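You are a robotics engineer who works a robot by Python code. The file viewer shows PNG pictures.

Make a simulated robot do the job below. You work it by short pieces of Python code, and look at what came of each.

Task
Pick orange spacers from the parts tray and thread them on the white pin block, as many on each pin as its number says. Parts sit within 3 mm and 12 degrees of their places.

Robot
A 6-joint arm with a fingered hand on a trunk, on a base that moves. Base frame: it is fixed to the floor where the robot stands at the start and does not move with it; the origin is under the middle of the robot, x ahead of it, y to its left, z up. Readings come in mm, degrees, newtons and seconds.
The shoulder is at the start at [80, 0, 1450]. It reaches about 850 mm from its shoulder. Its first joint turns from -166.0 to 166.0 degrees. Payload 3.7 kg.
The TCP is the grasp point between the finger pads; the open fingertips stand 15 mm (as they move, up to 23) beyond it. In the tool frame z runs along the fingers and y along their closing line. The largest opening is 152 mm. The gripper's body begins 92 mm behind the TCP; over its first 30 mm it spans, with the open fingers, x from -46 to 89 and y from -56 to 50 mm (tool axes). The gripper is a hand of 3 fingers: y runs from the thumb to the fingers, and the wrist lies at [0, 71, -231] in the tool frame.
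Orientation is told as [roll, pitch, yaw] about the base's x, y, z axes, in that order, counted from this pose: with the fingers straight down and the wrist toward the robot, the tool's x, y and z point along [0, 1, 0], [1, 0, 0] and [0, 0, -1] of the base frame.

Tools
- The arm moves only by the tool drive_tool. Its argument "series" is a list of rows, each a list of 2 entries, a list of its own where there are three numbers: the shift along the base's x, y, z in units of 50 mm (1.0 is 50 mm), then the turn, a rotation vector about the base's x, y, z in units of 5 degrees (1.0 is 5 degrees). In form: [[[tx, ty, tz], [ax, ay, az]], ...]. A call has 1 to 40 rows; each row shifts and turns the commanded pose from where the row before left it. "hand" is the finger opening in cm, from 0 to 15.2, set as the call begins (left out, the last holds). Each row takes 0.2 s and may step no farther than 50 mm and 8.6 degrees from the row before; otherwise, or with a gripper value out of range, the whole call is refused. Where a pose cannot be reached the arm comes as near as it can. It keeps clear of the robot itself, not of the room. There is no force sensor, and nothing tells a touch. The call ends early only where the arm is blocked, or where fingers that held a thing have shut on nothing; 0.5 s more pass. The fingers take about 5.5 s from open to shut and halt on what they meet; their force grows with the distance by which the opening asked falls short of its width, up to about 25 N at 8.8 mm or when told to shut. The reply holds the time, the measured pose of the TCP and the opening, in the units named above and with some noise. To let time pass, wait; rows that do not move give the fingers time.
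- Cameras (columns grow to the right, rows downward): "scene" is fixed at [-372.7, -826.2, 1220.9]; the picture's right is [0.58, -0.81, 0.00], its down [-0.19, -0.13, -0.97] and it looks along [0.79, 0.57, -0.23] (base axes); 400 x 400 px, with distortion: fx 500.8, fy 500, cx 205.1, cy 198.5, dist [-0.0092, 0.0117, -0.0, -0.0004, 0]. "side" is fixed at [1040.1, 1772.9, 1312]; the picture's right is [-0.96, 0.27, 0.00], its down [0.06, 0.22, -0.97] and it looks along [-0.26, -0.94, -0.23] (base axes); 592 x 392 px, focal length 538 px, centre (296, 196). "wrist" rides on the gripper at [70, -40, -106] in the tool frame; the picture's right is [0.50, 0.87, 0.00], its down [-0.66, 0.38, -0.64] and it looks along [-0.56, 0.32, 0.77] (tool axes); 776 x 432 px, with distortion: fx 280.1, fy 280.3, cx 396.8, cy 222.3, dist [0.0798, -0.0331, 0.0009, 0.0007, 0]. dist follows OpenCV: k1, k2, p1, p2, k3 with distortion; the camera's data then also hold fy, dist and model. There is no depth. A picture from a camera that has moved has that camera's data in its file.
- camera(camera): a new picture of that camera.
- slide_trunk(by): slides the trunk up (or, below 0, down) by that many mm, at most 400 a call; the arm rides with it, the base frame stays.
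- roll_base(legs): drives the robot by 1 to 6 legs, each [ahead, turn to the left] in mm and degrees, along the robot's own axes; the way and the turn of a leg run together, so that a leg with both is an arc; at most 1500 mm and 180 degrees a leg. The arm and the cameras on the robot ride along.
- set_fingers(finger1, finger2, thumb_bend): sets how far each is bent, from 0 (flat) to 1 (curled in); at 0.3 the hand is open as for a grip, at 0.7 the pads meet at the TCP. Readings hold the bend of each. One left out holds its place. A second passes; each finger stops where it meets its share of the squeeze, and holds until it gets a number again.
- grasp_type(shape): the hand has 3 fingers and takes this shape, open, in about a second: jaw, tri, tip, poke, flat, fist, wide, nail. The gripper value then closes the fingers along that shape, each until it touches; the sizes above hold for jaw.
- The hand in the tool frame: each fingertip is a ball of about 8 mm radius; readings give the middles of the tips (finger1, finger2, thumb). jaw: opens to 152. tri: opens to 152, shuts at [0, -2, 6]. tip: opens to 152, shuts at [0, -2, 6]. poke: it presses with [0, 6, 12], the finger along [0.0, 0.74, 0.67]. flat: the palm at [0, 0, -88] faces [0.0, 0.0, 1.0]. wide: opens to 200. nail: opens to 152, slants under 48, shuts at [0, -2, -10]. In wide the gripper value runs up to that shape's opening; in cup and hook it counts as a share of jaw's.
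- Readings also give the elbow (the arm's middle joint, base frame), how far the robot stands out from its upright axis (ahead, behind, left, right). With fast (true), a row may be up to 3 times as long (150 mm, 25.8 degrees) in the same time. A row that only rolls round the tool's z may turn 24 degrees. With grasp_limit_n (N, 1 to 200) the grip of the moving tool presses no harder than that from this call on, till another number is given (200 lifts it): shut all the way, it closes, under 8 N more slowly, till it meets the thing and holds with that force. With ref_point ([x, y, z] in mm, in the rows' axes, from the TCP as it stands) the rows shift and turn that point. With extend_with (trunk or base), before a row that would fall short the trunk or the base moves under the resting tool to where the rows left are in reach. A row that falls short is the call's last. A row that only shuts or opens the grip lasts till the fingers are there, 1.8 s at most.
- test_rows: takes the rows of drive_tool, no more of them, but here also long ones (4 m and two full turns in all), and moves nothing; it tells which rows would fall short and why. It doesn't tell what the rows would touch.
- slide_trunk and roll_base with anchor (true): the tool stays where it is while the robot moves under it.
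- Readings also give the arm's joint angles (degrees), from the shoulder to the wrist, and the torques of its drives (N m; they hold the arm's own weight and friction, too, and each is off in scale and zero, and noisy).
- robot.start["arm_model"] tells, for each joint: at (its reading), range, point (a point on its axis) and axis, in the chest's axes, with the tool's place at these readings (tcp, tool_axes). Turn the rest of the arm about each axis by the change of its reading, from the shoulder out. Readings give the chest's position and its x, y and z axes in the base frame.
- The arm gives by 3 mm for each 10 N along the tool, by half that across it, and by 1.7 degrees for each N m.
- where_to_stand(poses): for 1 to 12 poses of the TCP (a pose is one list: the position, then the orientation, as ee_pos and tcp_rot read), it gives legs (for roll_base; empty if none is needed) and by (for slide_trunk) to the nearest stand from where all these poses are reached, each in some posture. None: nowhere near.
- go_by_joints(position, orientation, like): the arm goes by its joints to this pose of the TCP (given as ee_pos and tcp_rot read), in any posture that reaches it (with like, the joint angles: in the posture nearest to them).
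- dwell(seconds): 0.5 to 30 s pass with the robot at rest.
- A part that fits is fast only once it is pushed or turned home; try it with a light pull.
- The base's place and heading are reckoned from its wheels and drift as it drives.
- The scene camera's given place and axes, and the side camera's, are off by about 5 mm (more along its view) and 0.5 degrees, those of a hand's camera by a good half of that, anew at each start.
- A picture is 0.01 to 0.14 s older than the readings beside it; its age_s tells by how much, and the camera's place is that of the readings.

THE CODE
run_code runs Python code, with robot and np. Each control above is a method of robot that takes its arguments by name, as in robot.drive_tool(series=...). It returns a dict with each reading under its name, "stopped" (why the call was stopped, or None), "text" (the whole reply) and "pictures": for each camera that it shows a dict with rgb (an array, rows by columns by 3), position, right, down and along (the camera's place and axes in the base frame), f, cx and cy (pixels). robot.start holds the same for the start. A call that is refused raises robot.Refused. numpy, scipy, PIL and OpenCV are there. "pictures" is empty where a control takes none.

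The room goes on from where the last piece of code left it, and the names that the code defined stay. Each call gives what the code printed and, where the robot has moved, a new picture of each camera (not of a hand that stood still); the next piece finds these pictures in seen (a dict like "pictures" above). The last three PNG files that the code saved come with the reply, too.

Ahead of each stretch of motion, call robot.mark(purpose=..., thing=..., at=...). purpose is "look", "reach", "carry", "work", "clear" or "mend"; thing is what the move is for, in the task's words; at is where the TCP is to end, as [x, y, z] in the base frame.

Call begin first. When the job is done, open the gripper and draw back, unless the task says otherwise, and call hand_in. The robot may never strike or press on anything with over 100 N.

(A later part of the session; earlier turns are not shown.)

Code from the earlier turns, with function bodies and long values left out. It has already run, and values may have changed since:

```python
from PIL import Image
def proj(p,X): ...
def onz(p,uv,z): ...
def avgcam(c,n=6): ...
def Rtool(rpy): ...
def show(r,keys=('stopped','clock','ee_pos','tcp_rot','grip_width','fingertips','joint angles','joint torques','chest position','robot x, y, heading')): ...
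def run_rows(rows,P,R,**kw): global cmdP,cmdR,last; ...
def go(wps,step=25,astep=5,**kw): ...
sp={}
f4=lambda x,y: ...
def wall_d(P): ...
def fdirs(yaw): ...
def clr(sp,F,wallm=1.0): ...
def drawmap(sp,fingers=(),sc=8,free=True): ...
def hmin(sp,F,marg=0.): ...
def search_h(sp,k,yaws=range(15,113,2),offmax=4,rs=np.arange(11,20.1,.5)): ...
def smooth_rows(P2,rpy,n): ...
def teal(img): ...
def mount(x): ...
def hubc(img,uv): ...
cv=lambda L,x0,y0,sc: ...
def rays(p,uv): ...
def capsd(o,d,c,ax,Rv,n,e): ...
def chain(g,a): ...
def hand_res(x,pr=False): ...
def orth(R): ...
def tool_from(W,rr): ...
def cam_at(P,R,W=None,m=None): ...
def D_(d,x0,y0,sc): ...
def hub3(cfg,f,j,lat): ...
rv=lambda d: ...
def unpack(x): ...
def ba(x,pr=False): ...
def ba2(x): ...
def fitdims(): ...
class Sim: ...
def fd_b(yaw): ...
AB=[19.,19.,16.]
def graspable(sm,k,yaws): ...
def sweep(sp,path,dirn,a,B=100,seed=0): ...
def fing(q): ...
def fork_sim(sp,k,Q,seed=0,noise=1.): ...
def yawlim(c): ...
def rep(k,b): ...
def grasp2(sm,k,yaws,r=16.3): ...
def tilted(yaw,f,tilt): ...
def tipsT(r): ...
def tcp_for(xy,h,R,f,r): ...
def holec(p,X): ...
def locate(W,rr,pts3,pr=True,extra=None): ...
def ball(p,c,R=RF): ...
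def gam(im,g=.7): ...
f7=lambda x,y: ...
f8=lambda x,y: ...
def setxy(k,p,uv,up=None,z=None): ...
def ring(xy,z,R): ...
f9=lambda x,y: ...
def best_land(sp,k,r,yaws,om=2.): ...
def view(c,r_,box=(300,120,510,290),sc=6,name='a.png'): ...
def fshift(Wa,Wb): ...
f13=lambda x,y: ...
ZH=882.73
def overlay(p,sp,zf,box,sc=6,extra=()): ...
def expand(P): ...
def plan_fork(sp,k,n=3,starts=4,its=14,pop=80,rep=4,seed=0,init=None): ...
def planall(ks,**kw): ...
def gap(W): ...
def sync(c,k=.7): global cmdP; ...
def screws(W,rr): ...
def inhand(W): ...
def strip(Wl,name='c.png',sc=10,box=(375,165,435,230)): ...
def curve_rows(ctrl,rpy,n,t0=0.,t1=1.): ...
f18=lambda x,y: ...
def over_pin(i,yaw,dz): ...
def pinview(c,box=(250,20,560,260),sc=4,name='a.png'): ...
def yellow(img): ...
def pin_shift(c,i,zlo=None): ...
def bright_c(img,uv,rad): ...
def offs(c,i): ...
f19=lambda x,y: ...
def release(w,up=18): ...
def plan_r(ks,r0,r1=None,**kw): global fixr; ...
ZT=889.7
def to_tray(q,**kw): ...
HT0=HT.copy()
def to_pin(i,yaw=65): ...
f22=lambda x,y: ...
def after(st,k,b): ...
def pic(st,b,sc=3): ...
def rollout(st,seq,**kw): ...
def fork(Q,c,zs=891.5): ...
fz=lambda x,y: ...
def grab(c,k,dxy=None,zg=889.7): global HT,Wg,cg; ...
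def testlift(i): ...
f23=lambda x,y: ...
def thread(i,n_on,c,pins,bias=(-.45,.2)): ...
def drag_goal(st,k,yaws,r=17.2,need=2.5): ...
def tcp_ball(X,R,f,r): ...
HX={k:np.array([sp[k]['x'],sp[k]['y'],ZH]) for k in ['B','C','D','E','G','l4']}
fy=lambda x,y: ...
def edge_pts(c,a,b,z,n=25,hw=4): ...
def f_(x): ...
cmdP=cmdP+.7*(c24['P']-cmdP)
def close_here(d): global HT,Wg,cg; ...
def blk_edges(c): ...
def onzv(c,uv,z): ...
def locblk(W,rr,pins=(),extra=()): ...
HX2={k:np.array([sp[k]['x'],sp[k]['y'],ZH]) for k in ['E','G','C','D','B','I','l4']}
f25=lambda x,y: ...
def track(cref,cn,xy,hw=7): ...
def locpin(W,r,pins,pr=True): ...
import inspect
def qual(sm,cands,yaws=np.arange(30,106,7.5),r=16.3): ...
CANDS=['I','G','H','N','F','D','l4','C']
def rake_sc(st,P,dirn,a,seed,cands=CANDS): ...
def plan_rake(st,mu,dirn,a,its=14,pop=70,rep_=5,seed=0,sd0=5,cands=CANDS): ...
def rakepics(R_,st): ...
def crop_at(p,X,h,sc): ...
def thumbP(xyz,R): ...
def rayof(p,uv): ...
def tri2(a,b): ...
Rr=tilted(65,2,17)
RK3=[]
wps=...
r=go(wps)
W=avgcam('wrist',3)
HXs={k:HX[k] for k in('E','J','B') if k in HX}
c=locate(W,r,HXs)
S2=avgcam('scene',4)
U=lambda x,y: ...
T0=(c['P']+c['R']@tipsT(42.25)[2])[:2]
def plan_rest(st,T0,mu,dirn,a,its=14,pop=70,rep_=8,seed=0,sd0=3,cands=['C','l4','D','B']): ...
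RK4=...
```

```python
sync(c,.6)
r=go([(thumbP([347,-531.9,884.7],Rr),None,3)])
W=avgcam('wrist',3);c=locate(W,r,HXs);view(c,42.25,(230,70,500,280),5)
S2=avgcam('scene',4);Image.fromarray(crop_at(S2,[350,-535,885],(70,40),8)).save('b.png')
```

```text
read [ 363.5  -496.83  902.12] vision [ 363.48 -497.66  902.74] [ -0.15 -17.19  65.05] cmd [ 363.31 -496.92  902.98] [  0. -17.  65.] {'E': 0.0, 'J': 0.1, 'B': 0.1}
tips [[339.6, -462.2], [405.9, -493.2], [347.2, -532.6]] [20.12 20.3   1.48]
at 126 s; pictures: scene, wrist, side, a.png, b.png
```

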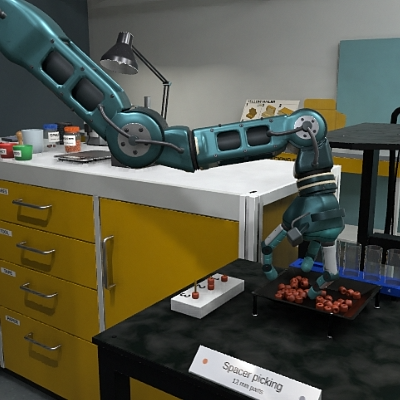

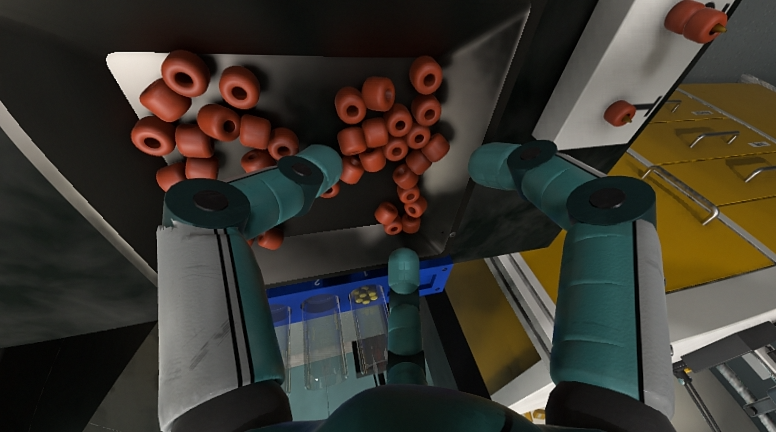

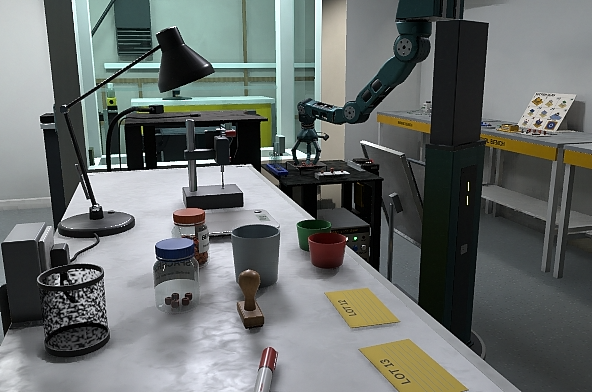

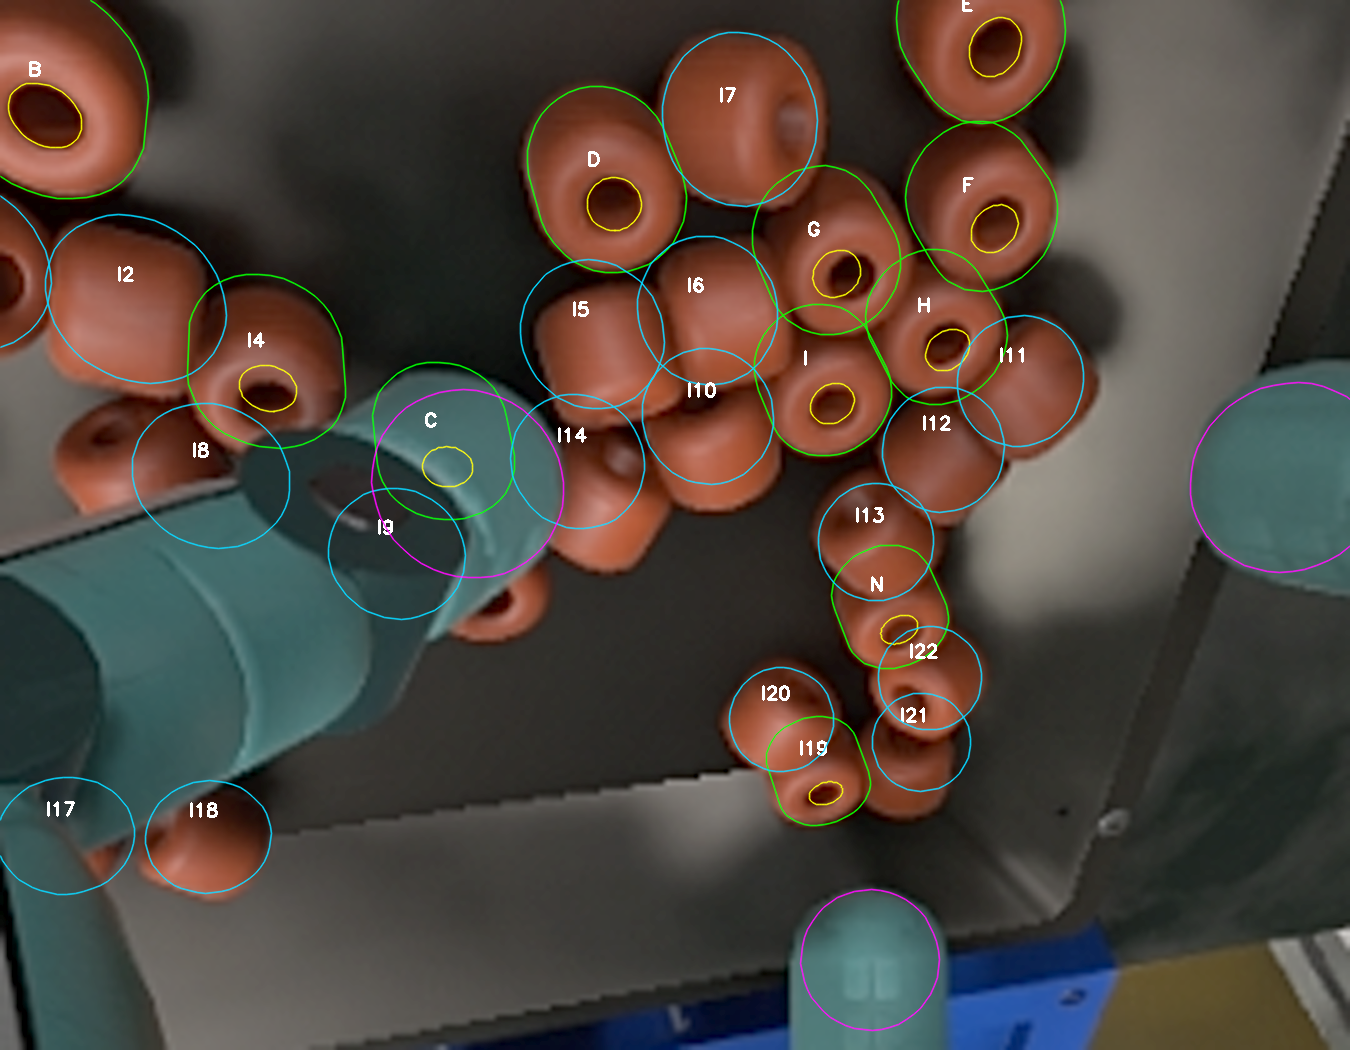

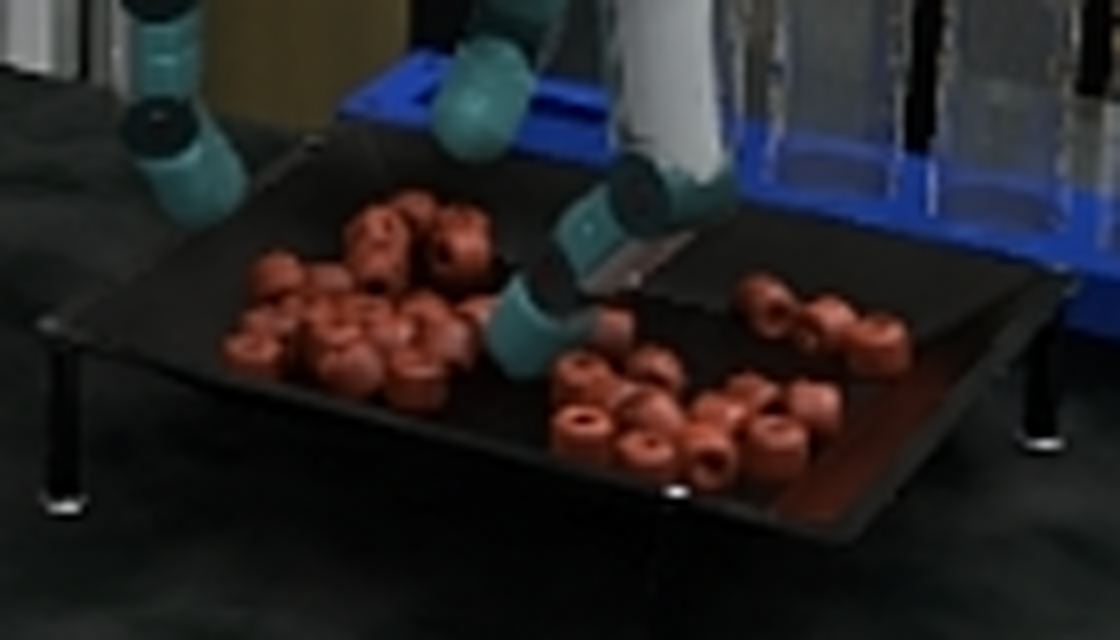

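```python
setxy('C',c,U(492,600));setxy('l4',c,U(267,396));setxy('G',c,U(845,273));setxy('H',c,U(941,346));setxy('N',c,U(897,626))
for k,p in dict(l14=(603,505),l5=(607,352),l6=(720,315),l7=(748,120),l2=(128,310),l8=(132,470),l10=(715,445),l21=(908,770),l22=(922,683)).items(): setxy(k,c,U(*p),z=879.6)
u0=proj(S2,np.array([350.,-535,885])).round().astype(int)
US=lambda x,y:np.array([u0[0]-70+(x+.5)/8-.5,u0[1]-40+(y+.5)/8-.5])
off=proj(S2,np.array([sp['l8']['x'],sp['l8']['y'],879.6]))-US(655,372);print(off)
print(onz(S2,US(606,331)+off,879.6))
sp['l9']['x'],sp['l9']['y']=onz(S2,US(606,331)+off,879.6)[:2]
print({k:(round(float(sp[k]['x']),1),round(float(sp[k]['y']),1)) for k in('C','l4','G','l9','l14','l5','l6','l8','l2')})
T0=(c['P']+c['R']@tipsT(42.25)[2])[:2]
RK4=[plan_rest(sp,T0,m,245,AB[2],seed=s) for s,m in enumerate(([[363,-538]],[[358,-534]],[[355,-534],[363,-534]]))]
rakepics(RK4,sp)
```

```text
[2.68 1.96]
[ 359.87 -544.42  879.6 ]
{'C': (362.3, -531.7), 'l4': (338.2, -547.7), 'G': (329.2, -498.9), 'l9': (359.9, -544.4), 'l14': (354.2, -520.1), 'l5': (337.5, -519.3), 'l6': (334.4, -509.1), 'l8': (346.9, -560.1), 'l2': (332.0, -556.6)}
score -6.4 q1 -0.2 q2 -14.2 {'C': -0.2, 'l4': -14.2, 'D': -30.2, 'B': -39.4} [[347.2, -532.6], [361.9, -541.1]]
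score -6.4 q1 -0.2 q2 -14.2 {'C': -0.2, 'l4': -14.2, 'D': -30.2, 'B': -39.4} [[347.2, -532.6], [361.9, -541.4]]
score -5.7 q1 -0.1 q2 -12.8 {'C': -0.1, 'l4': -12.8, 'D': -30.1, 'B': -39.5} [[347.2, -532.6], [360.8, -532.4], [362.9, -541.9]]
at 126 s; pictures: a.png
```

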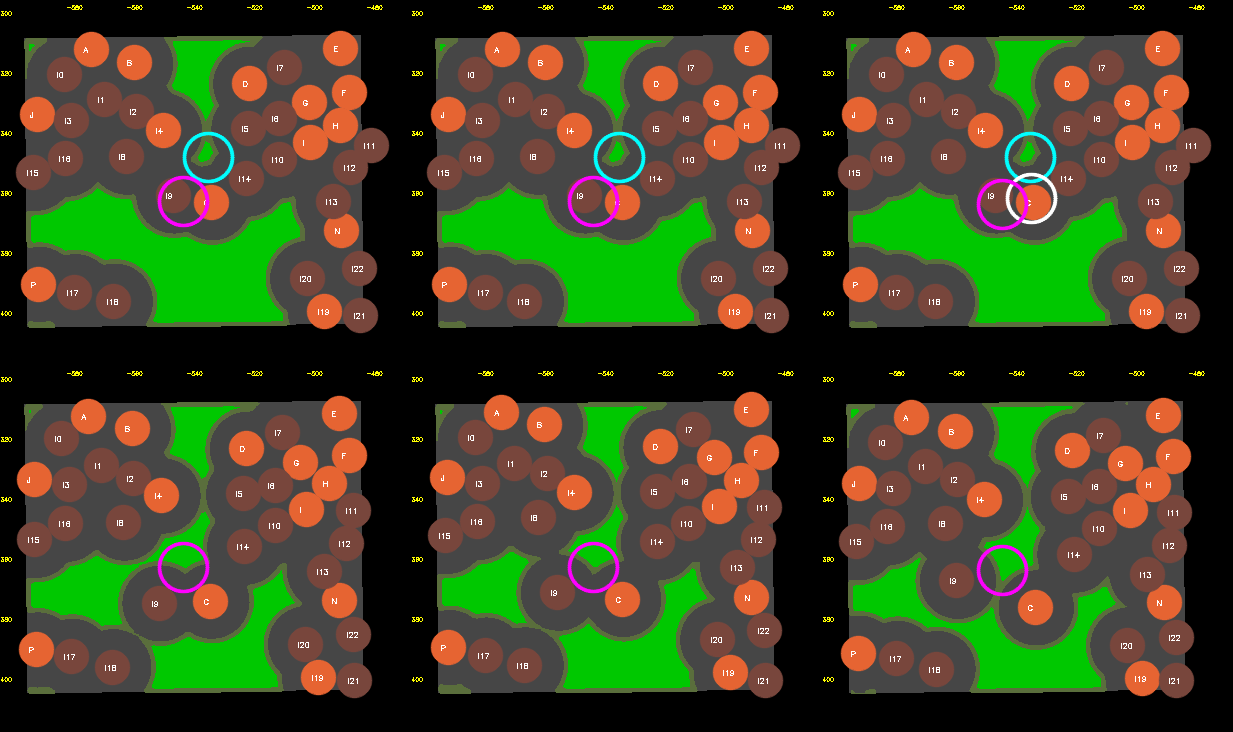

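```python
sync(c,.6)
r=go([(thumbP([358.5,-532.6,884.7],Rr),None,3),(thumbP([361.8,-535.5,884.7],Rr),None,3),(thumbP([363,-542.5,884.7],Rr),None,3),(thumbP([362,-542,898],Rr),None,7)])
W=avgcam('wrist',3);c=locate(W,r,HXs);view(c,42.25,(200,70,470,280),5)
S2=avgcam('scene',4);Image.fromarray(crop_at(S2,[350,-535,885],(70,40),8)).save('b.png')
```

```text
read [ 376.97 -506.67  916.64] vision [ 378.08 -506.69  916.38] [ -0.18 -17.14  65.07] cmd [ 378.31 -507.02  916.28] [  0. -17.  65.] {'E': 0.1, 'J': 0.1, 'B': 0.0}
tips [[354.2, -471.3], [420.5, -502.2], [361.9, -541.6]] [33.73 33.95 15.16]
at 129 s; pictures: scene, wrist, side, a.png, b.png
```

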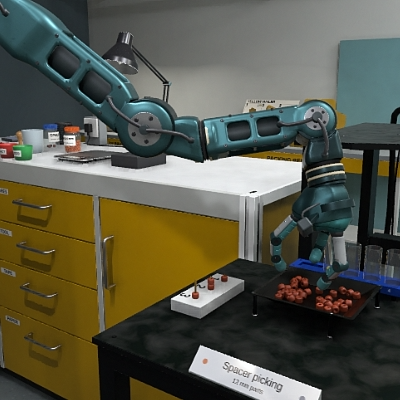

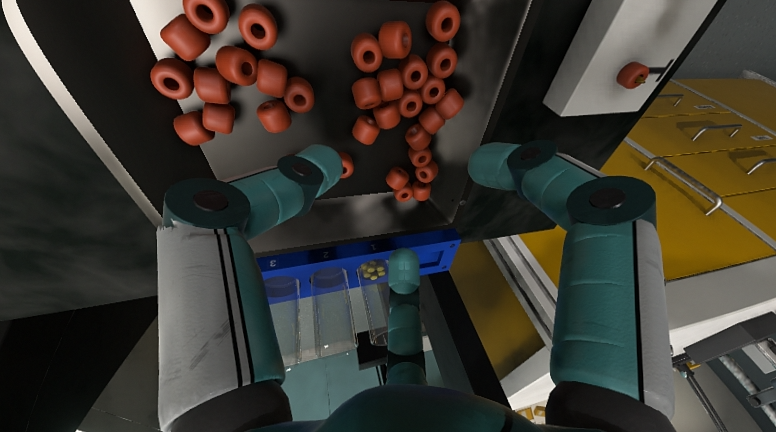

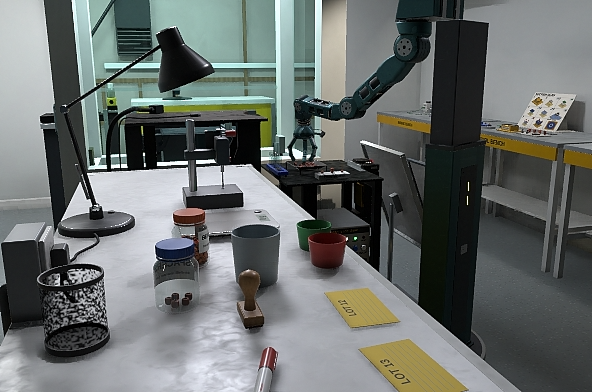

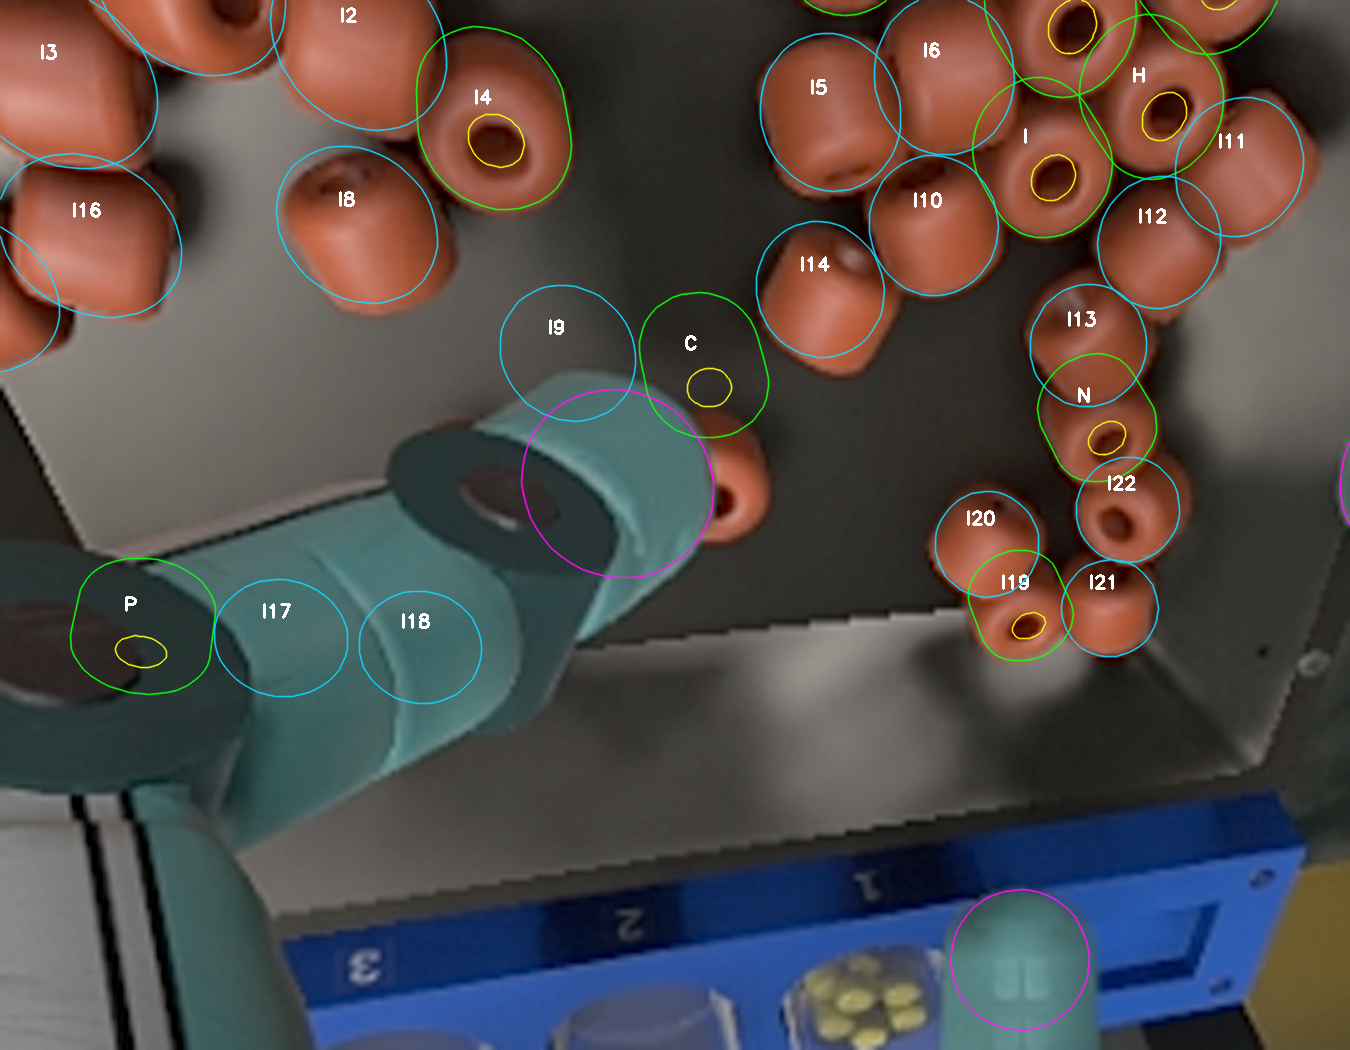

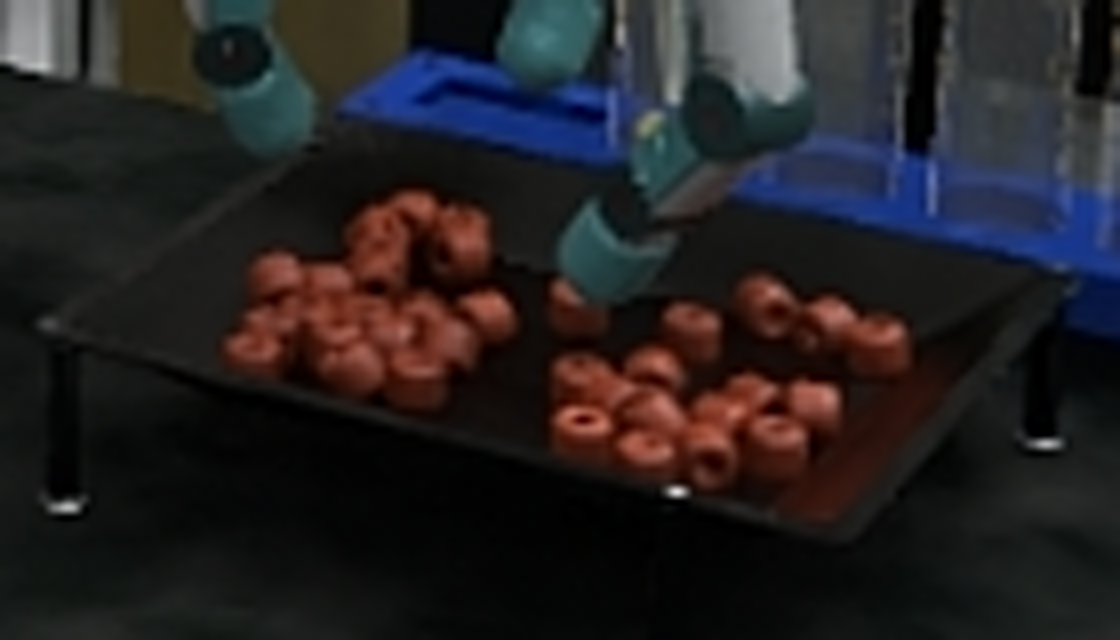

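```python
U=lambda x,y:cv([(x,y)],200,70,5)[0]
setxy('C',c,U(714,500));setxy('l4',c,U(496,143))
for k,p in dict(l14=(830,302),l8=(368,233)).items(): setxy(k,c,U(*p),z=879.6)
off=proj(S2,np.array([sp['C']['x'],sp['C']['y'],879]))-US(579,307);print(off)
sp['l9']['x'],sp['l9']['y']=onz(S2,US(692,331)+off,879)[:2];sp['l9']['up']=True
print({k:(round(float(sp[k]['x']),1),round(float(sp[k]['y']),1)) for k in('C','l4','l9','l14')})
# refresh landmarks of the spacers that moved
print({k:np.round(v,2).tolist() for k,v in HX.items()});print({k:np.round(v,2).tolist() for k,v in HX2.items()})
HX_old,HX2_old=dict(HX),dict(HX2)
new={}
for k in('D','G','l4','I','H','F'):
    X=np.array([sp[k]['x'],sp[k]['y'],ZH]);uv=holec(c,X);new[k]=onz(c,uv,ZH);print(k,new[k],X)
def landing(k,r_,yaws):
    q=np.array([sp[k]['x'],sp[k]['y']]);st={j:v for j,v in sp.items() if j!=k};sm=Sim(st,len(yaws),0,0.,reach=0)
    return dict(zip(list(yaws),sm.clear(np.tile(q,(len(yaws),1)),np.array(yaws,float),np.full(len(yaws),r_),AB).round(1).tolist()))
print(landing('C',18,range(30,110,5)),yawlim([sp['C']['x'],sp['C']['y']]))
```

```text
[2.63 0.24]
{'C': (375.9, -531.8), 'l4': (338.4, -547.7), 'l9': (377.9, -555.7), 'l14': (355.5, -519.1)}
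{'B': [315.75, -557.42, 882.73], 'C': [317.48, -535.88, 882.73], 'D': [318.5, -521.88, 882.73], 'E': [310.89, -488.64, 882.73], 'G': [329.6, -500.48, 882.73], 'l4': [328.59, -539.37, 882.73], 'J': [333.11, -589.74, 883.11]}
{'E': [310.89, -488.64, 882.73], 'G': [329.6, -500.48, 882.73], 'C': [317.48, -535.88, 882.73], 'D': [318.5, -521.88, 882.73], 'B': [315.75, -557.42, 882.73], 'I': [342.19, -498.78, 882.73], 'l4': [328.59, -539.37, 882.73]}
D [ 322.33 -519.17  882.73] [ 322.52 -518.86  882.73]
G [ 329.47 -498.33  882.73] [ 329.16 -498.92  882.73]
l4 [ 338.84 -547.82  882.73] [ 338.43 -547.74  882.73]
I [ 342.29 -498.47  882.73] [ 342.19 -498.78  882.73]
H [ 336.3  -488.33  882.73] [ 336.81 -488.8   882.73]
F [ 324.74 -485.7   882.73] [ 325.69 -485.73  882.73]
{30: 1.7, 35: 3.4, 40: 3.4, 45: 1.9, 50: 0.3, 55: -1.3, 60: -3.0, 65: -4.7, 70: -6.5, 75: -8.4, 80: -10.5, 85: -12.5, 90: -12.8, 95: -10.9, 100: -9.5, 105: -8.4} (41.419636922593824, 110.57880115006122)
at 129 s; pictures: none, as the robot has not moved
```

```python
HX={k:HX_old[k] for k in('B','E','J')};HX.update({k:new[k] for k in('D','G','l4','I')})
HX2={k:HX[k] for k in('B','E','D','G','l4','I')}
q=np.array([sp['C']['x'],sp['C']['y']])-(Rtool([0,0,44])@HT0)[:2]
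robot.mark(purpose='reach',thing='orange spacer',at=[*q.tolist(),ZT])
rows=curve_rows([[*q,ZT+27],[*q,ZT+15]],[0,0,44],9)
t=robot.test_rows(series=rows[0]+[[[0,0,-.3],[0,0,0]]])['text'];print(t);assert 'every row' in t,t
r=run_rows(*rows,hand=1.8);show(r)
W=avgcam('wrist',3);c=locate(W,r,HX);view(c,17.2,(300,120,510,290),6)
```

```text
every row is in reach
fingertips at the last pose, as now bent (base frame): [[364.0, -489.0, 884.0], [416.0, -543.0, 884.0], [345.0, -560.0, 884.0]]
stopped None
clock 130.9
ee_pos [374.8, -531.5, 904.2]
tcp_rot [-0.3, 0.2, 43.8]
grip_width 19.0
fingertips [[15.3, 8.9, 5.7], [-15.5, 9.6, 5.7], [0.8, -17.2, 5.7]]
joint angles [-9.4, 45.1, 0.0, 46.7, -40.0, -88.1, -94.6]
joint torques [-0.28, 14.91, -0.06, 4.2, -0.65, -0.03, 0.07]
chest position [52.9, -0.8, 1379.3]
robot x, y, heading [55.5, 1.2, -60.2]
read [ 374.81 -531.01  904.75] vision [ 374.95 -530.48  904.88] [-0.22  0.18 43.77] cmd [ 375.16 -531.26  904.7 ] [ 0.  0. 44.] {'B': 0.0, 'J': 0.0, 'D': 0.2, 'G': 0.0, 'l4': 0.3, 'I': 0.2}
tips [[370.9, -513.8], [391.5, -535.3], [362.5, -542.4]] [15.75 15.87 15.89]
at 131 s; pictures: scene, wrist, side, a.png
```

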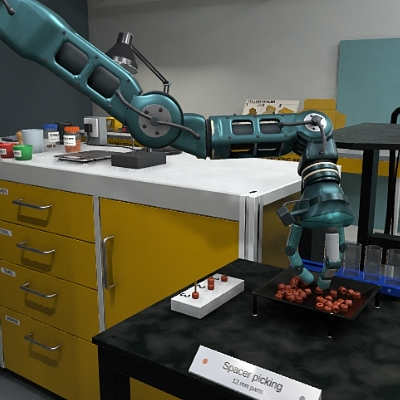

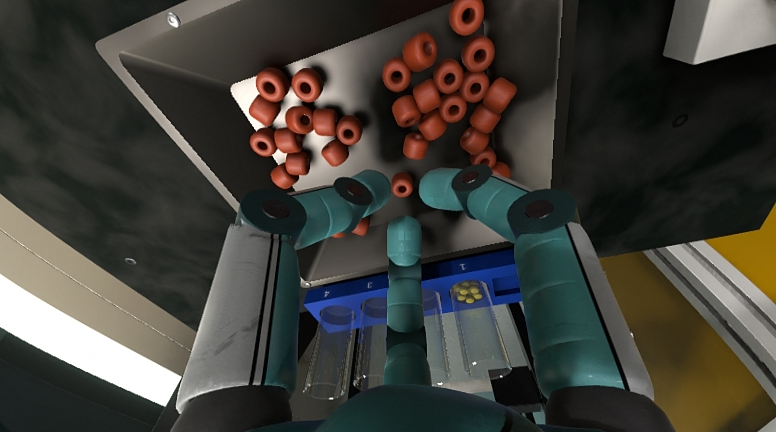

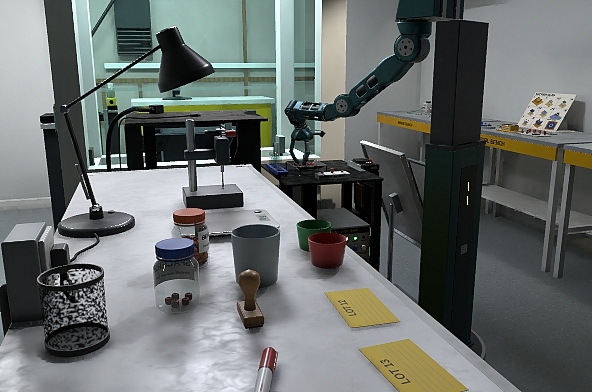

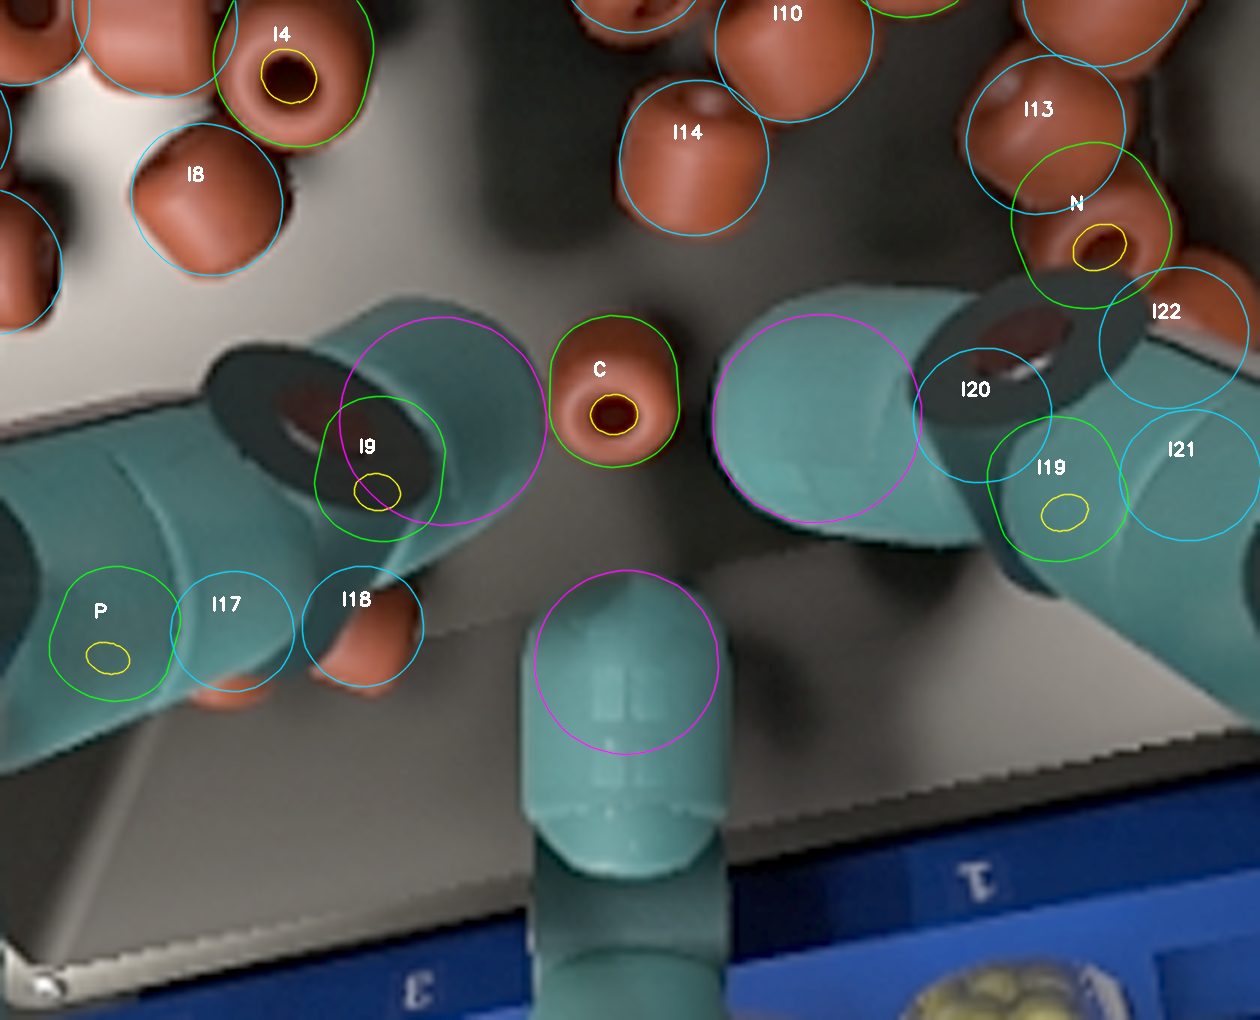

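```python
setxy('C',c,holec(c,np.array([sp['C']['x'],sp['C']['y'],ZH])))
d=np.array([sp['C']['x'],sp['C']['y']])-(c['P']+c['R']@HT0)[:2];print(d)
r=go([(np.r_[cmdP[:2]+.6*d,890.6],None,4)])
W=avgcam('wrist',2);c=locate(W,r,HX);setxy('C',c,inhand(W)[0])
d=np.array([sp['C']['x'],sp['C']['y']])-(c['P']+c['R']@HT0)[:2];dz=889.7-(.5*c['P'][2]+.5*cmdP[2]);print(d,dz)
if np.linalg.norm(d)<2:
    r=close_here(np.r_[d,dz]);strip([W,Wg])
else: strip([W])
```

```text
[ 0.3  -0.95]
read [ 374.19 -531.78  890.13] vision [ 374.68 -530.65  890.94] [-0.2   0.17 43.76] cmd [ 375.34 -531.82  890.6 ] [ 0.  0. 44.] {'B': 0.3, 'J': 0.1, 'D': 0.2, 'G': 0.0, 'l4': 0.3, 'I': 0.2}
[ 0.6  -0.76] -1.072123772992427
stopped None
clock 133.1
grip_width 11.8
fingertips [[11.7, 8.0, 6.0], [-10.4, 6.8, 6.0], [0.0, -14.3, 4.4]]
joint torques [-0.43, 14.44, -0.24, 4.12, -0.52, 0.03, 0.02]
read [ 374.23 -532.03  890.19] vision [ 375.24 -531.63  890.03] [-0.2   0.19 43.78] cmd [ 375.94 -532.58  889.53] [ 0.  0. 44.] {'B': 0.1, 'J': 0.1, 'D': 0.1, 'G': 0.0, 'l4': 0.3, 'I': 0.1}
[403.74 203.72] HT [-0.58  0.06  7.3 ] gap 15.5
at 133 s; pictures: scene, wrist, side, c.png
```

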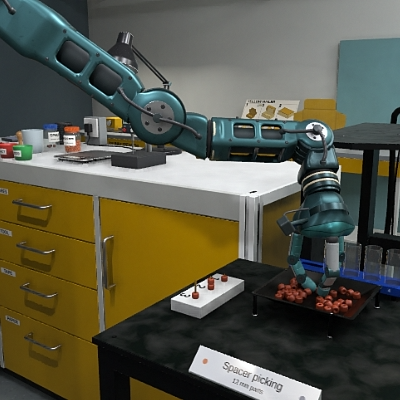

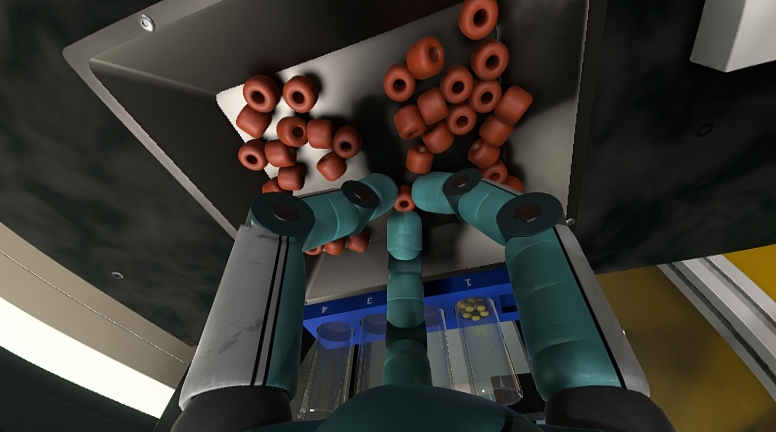

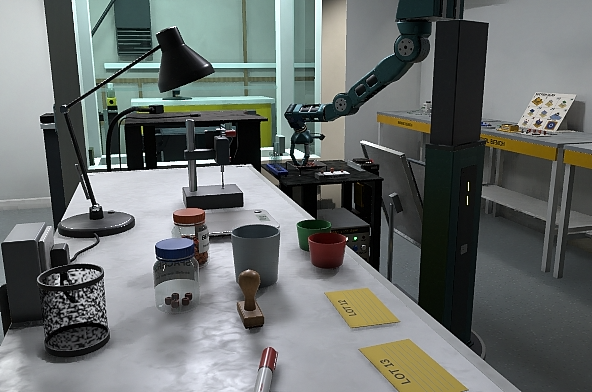

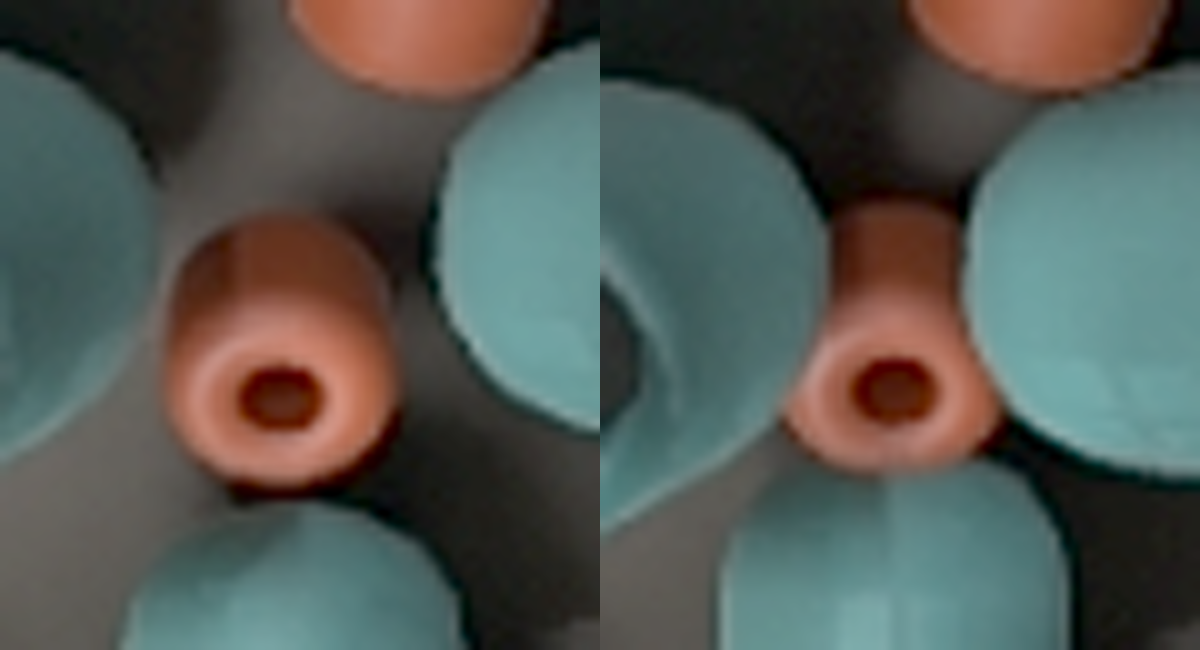

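```python
W2=avgcam('wrist',3);print(gap(W2),inhand(W2));strip([Wg,W2])
```

```text
15.375 (array([403.73, 203.72]), array([-0.14, -0.22,  6.57]))
at 133 s; pictures: c.png
```

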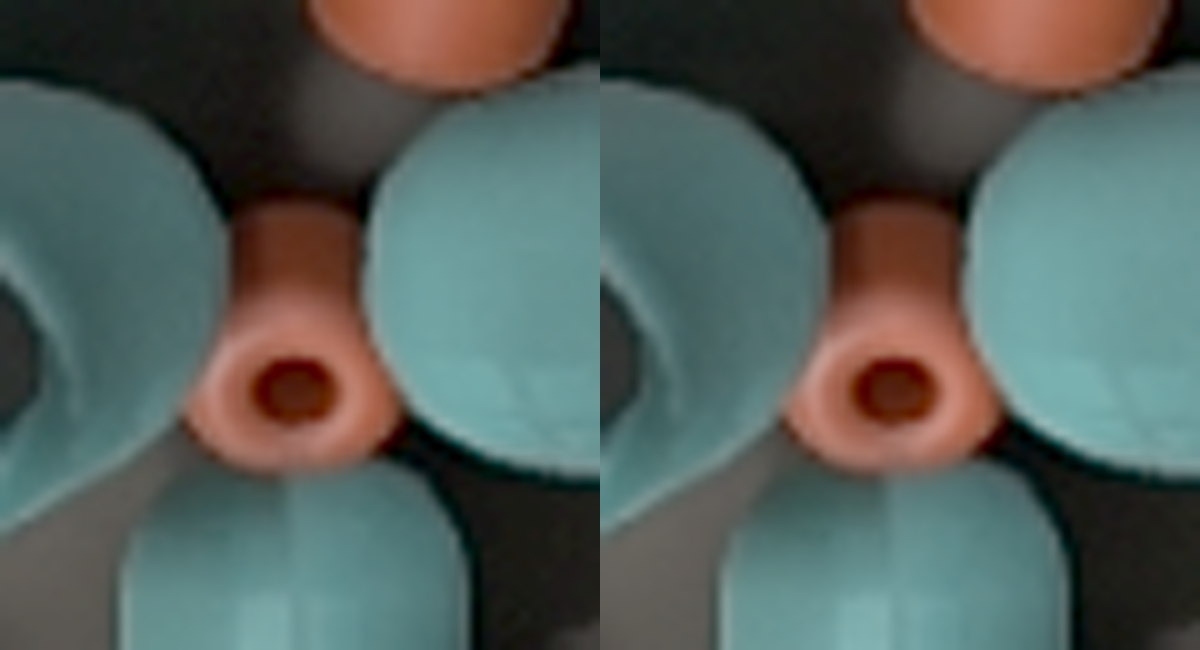

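```python
r,W,d=testlift(3);c=locate(W,r,HX);print(r['fingertips'])
```

```text
shift px 0.13876600542109888 15.125 11.5
read [ 375.04 -531.86  893.  ] vision [ 375.37 -531.82  893.48] [-0.21  0.13 43.8 ] cmd [ 375.94 -532.58  894.53] [ 0.  0. 44.] {'B': 0.1, 'J': 0.1, 'D': 0.2, 'G': 0.1, 'l4': 0.1, 'I': 0.2}
[[11.7, 8.0, 6.0], [-10.4, 6.8, 6.0], [-1.0, -12.9, 6.9]]
at 134 s; pictures: scene, wrist, side, c.png
```

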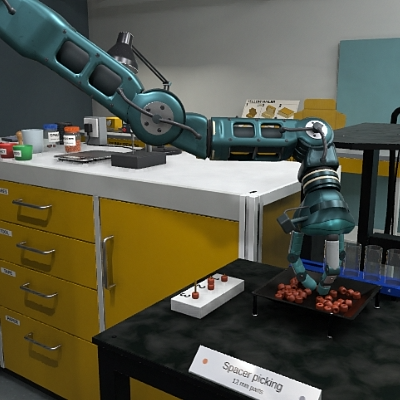

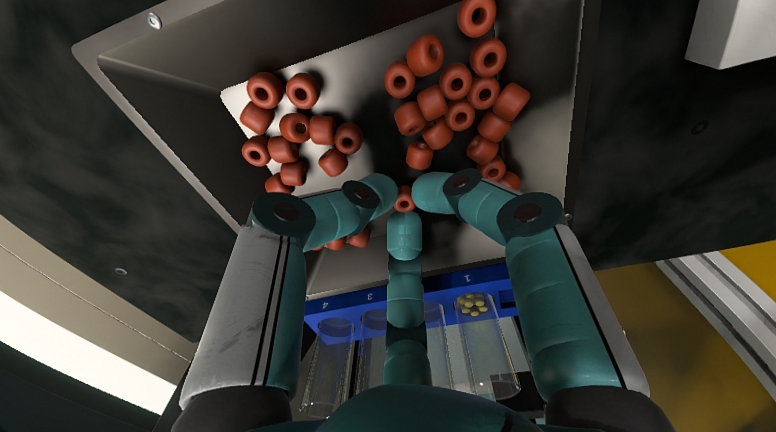

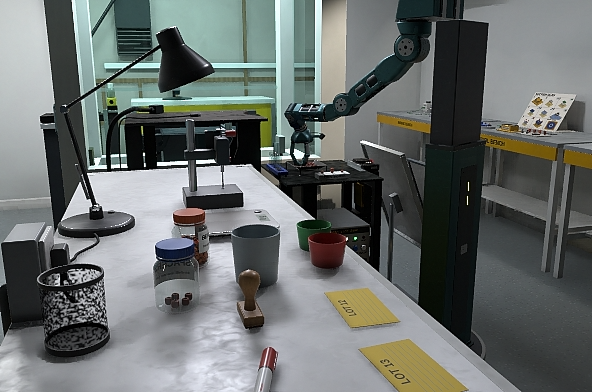

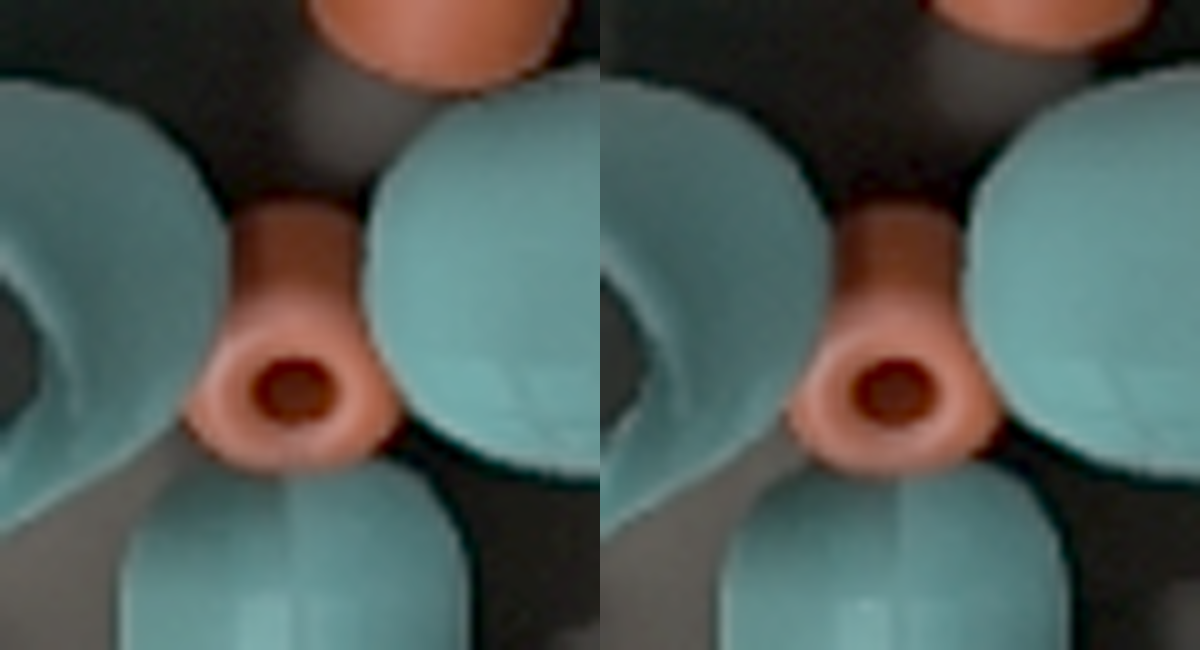

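```python
del sp['C']
r=to_pin(3,85);show(r,('stopped','clock','grip_width'))
W=avgcam('wrist',4);c=locpin(W,r,[]);print(offs(c,3),inhand(W),gap(W))
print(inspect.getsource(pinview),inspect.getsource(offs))
pinview(c,(355,130,455,240),9,name='a.png')
```

```text
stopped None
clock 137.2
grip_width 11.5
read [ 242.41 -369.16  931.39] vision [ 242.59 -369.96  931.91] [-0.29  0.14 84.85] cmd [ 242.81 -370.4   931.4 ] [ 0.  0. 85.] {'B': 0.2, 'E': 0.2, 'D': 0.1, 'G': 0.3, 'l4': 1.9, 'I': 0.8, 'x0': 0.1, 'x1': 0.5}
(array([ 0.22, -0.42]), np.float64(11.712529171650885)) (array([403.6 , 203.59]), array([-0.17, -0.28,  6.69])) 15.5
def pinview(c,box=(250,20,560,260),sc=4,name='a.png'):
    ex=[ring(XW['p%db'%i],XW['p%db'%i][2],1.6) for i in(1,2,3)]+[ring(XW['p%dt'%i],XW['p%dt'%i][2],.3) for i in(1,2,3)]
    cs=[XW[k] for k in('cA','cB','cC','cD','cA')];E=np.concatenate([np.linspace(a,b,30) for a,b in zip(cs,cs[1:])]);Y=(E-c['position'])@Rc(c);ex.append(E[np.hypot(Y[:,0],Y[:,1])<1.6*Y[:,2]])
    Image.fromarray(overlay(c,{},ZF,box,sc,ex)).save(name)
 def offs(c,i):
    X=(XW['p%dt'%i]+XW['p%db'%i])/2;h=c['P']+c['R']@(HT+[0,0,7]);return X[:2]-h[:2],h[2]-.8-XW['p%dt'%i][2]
at 137 s; pictures: scene, wrist, side, a.png
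```

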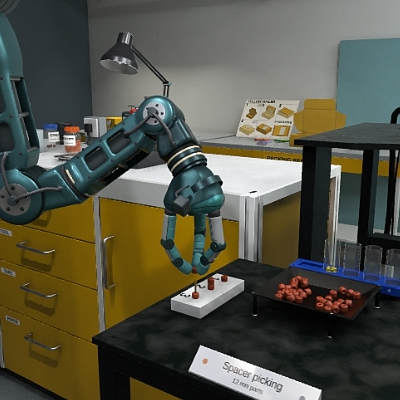

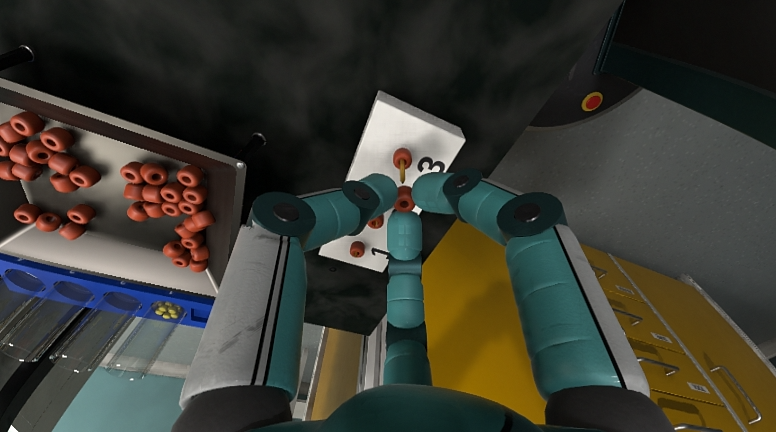

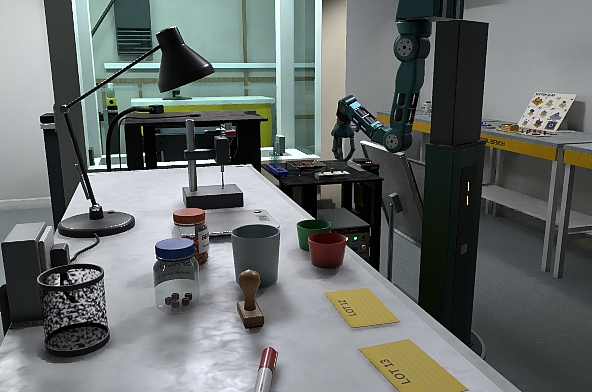

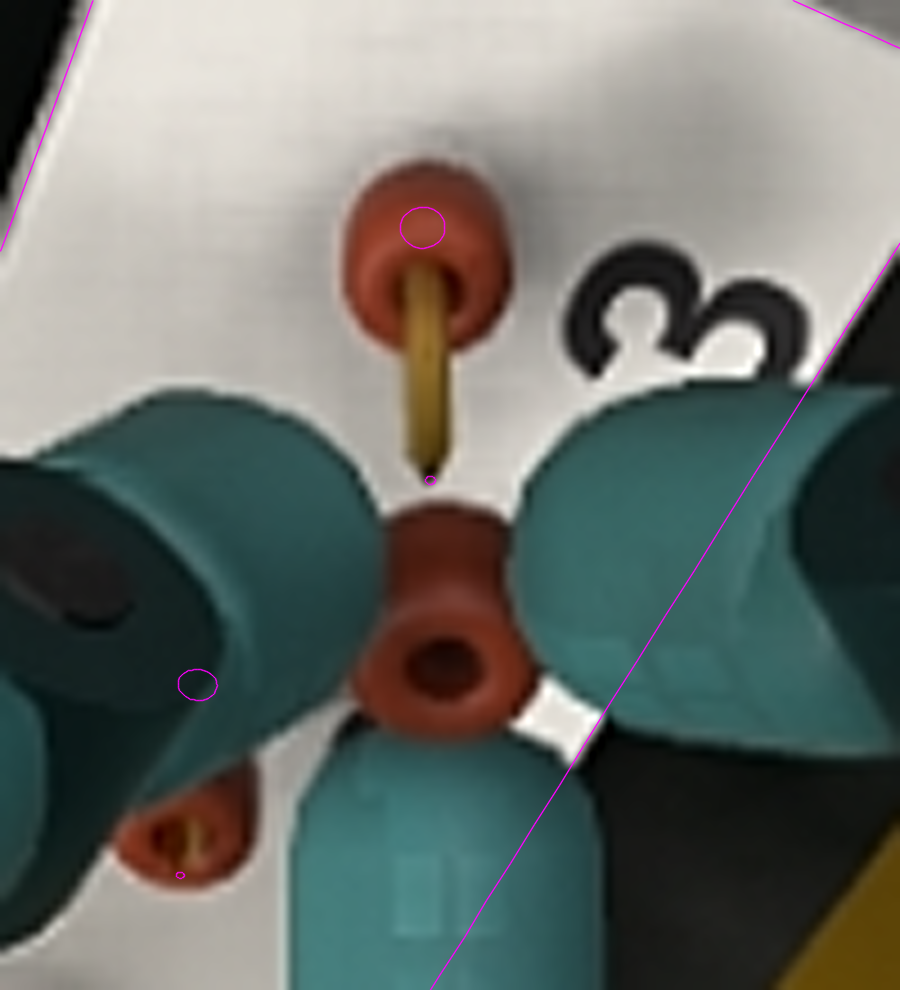

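```python
c_hover=c
HX2.pop('l4',None)
c,r=thread(3,1,c,[],bias=(-.1,0))
```

```text
read [ 242.38 -369.58  920.41] vision [ 242.79 -370.62  920.46] [-0.28  0.08 84.79] cmd [ 242.93 -370.82  920.89] [ 0.  0. 85.] {'B': 0.1, 'E': 0.1, 'D': 0.0, 'G': 0.3, 'I': 1.2, 'x0': 0.1, 'x1': 0.3}
at tip [0.02 0.22] 0.25579349458121214 [403.63 203.59]
stopped None
clock 139.9
grip_width 11.5
joint torques [-0.14, 5.28, 0.03, 4.49, -0.3, 0.5, 0.06]
read [ 241.74 -369.42  899.51] vision [ 243.09 -370.25  898.8 ] [-0.23  0.04 84.71] cmd [ 242.95 -370.67  899.64] [ 0.  0. 85.] {'E': 0.2, 'D': 0.1, 'G': 0.2, 'I': 4.0, 'x0': 0.3}
down (array([-0.26, -0.16]), np.float64(-21.39861735764248)) [404.86 204.34]
at 140 s; pictures: scene, wrist, side, c.png
```

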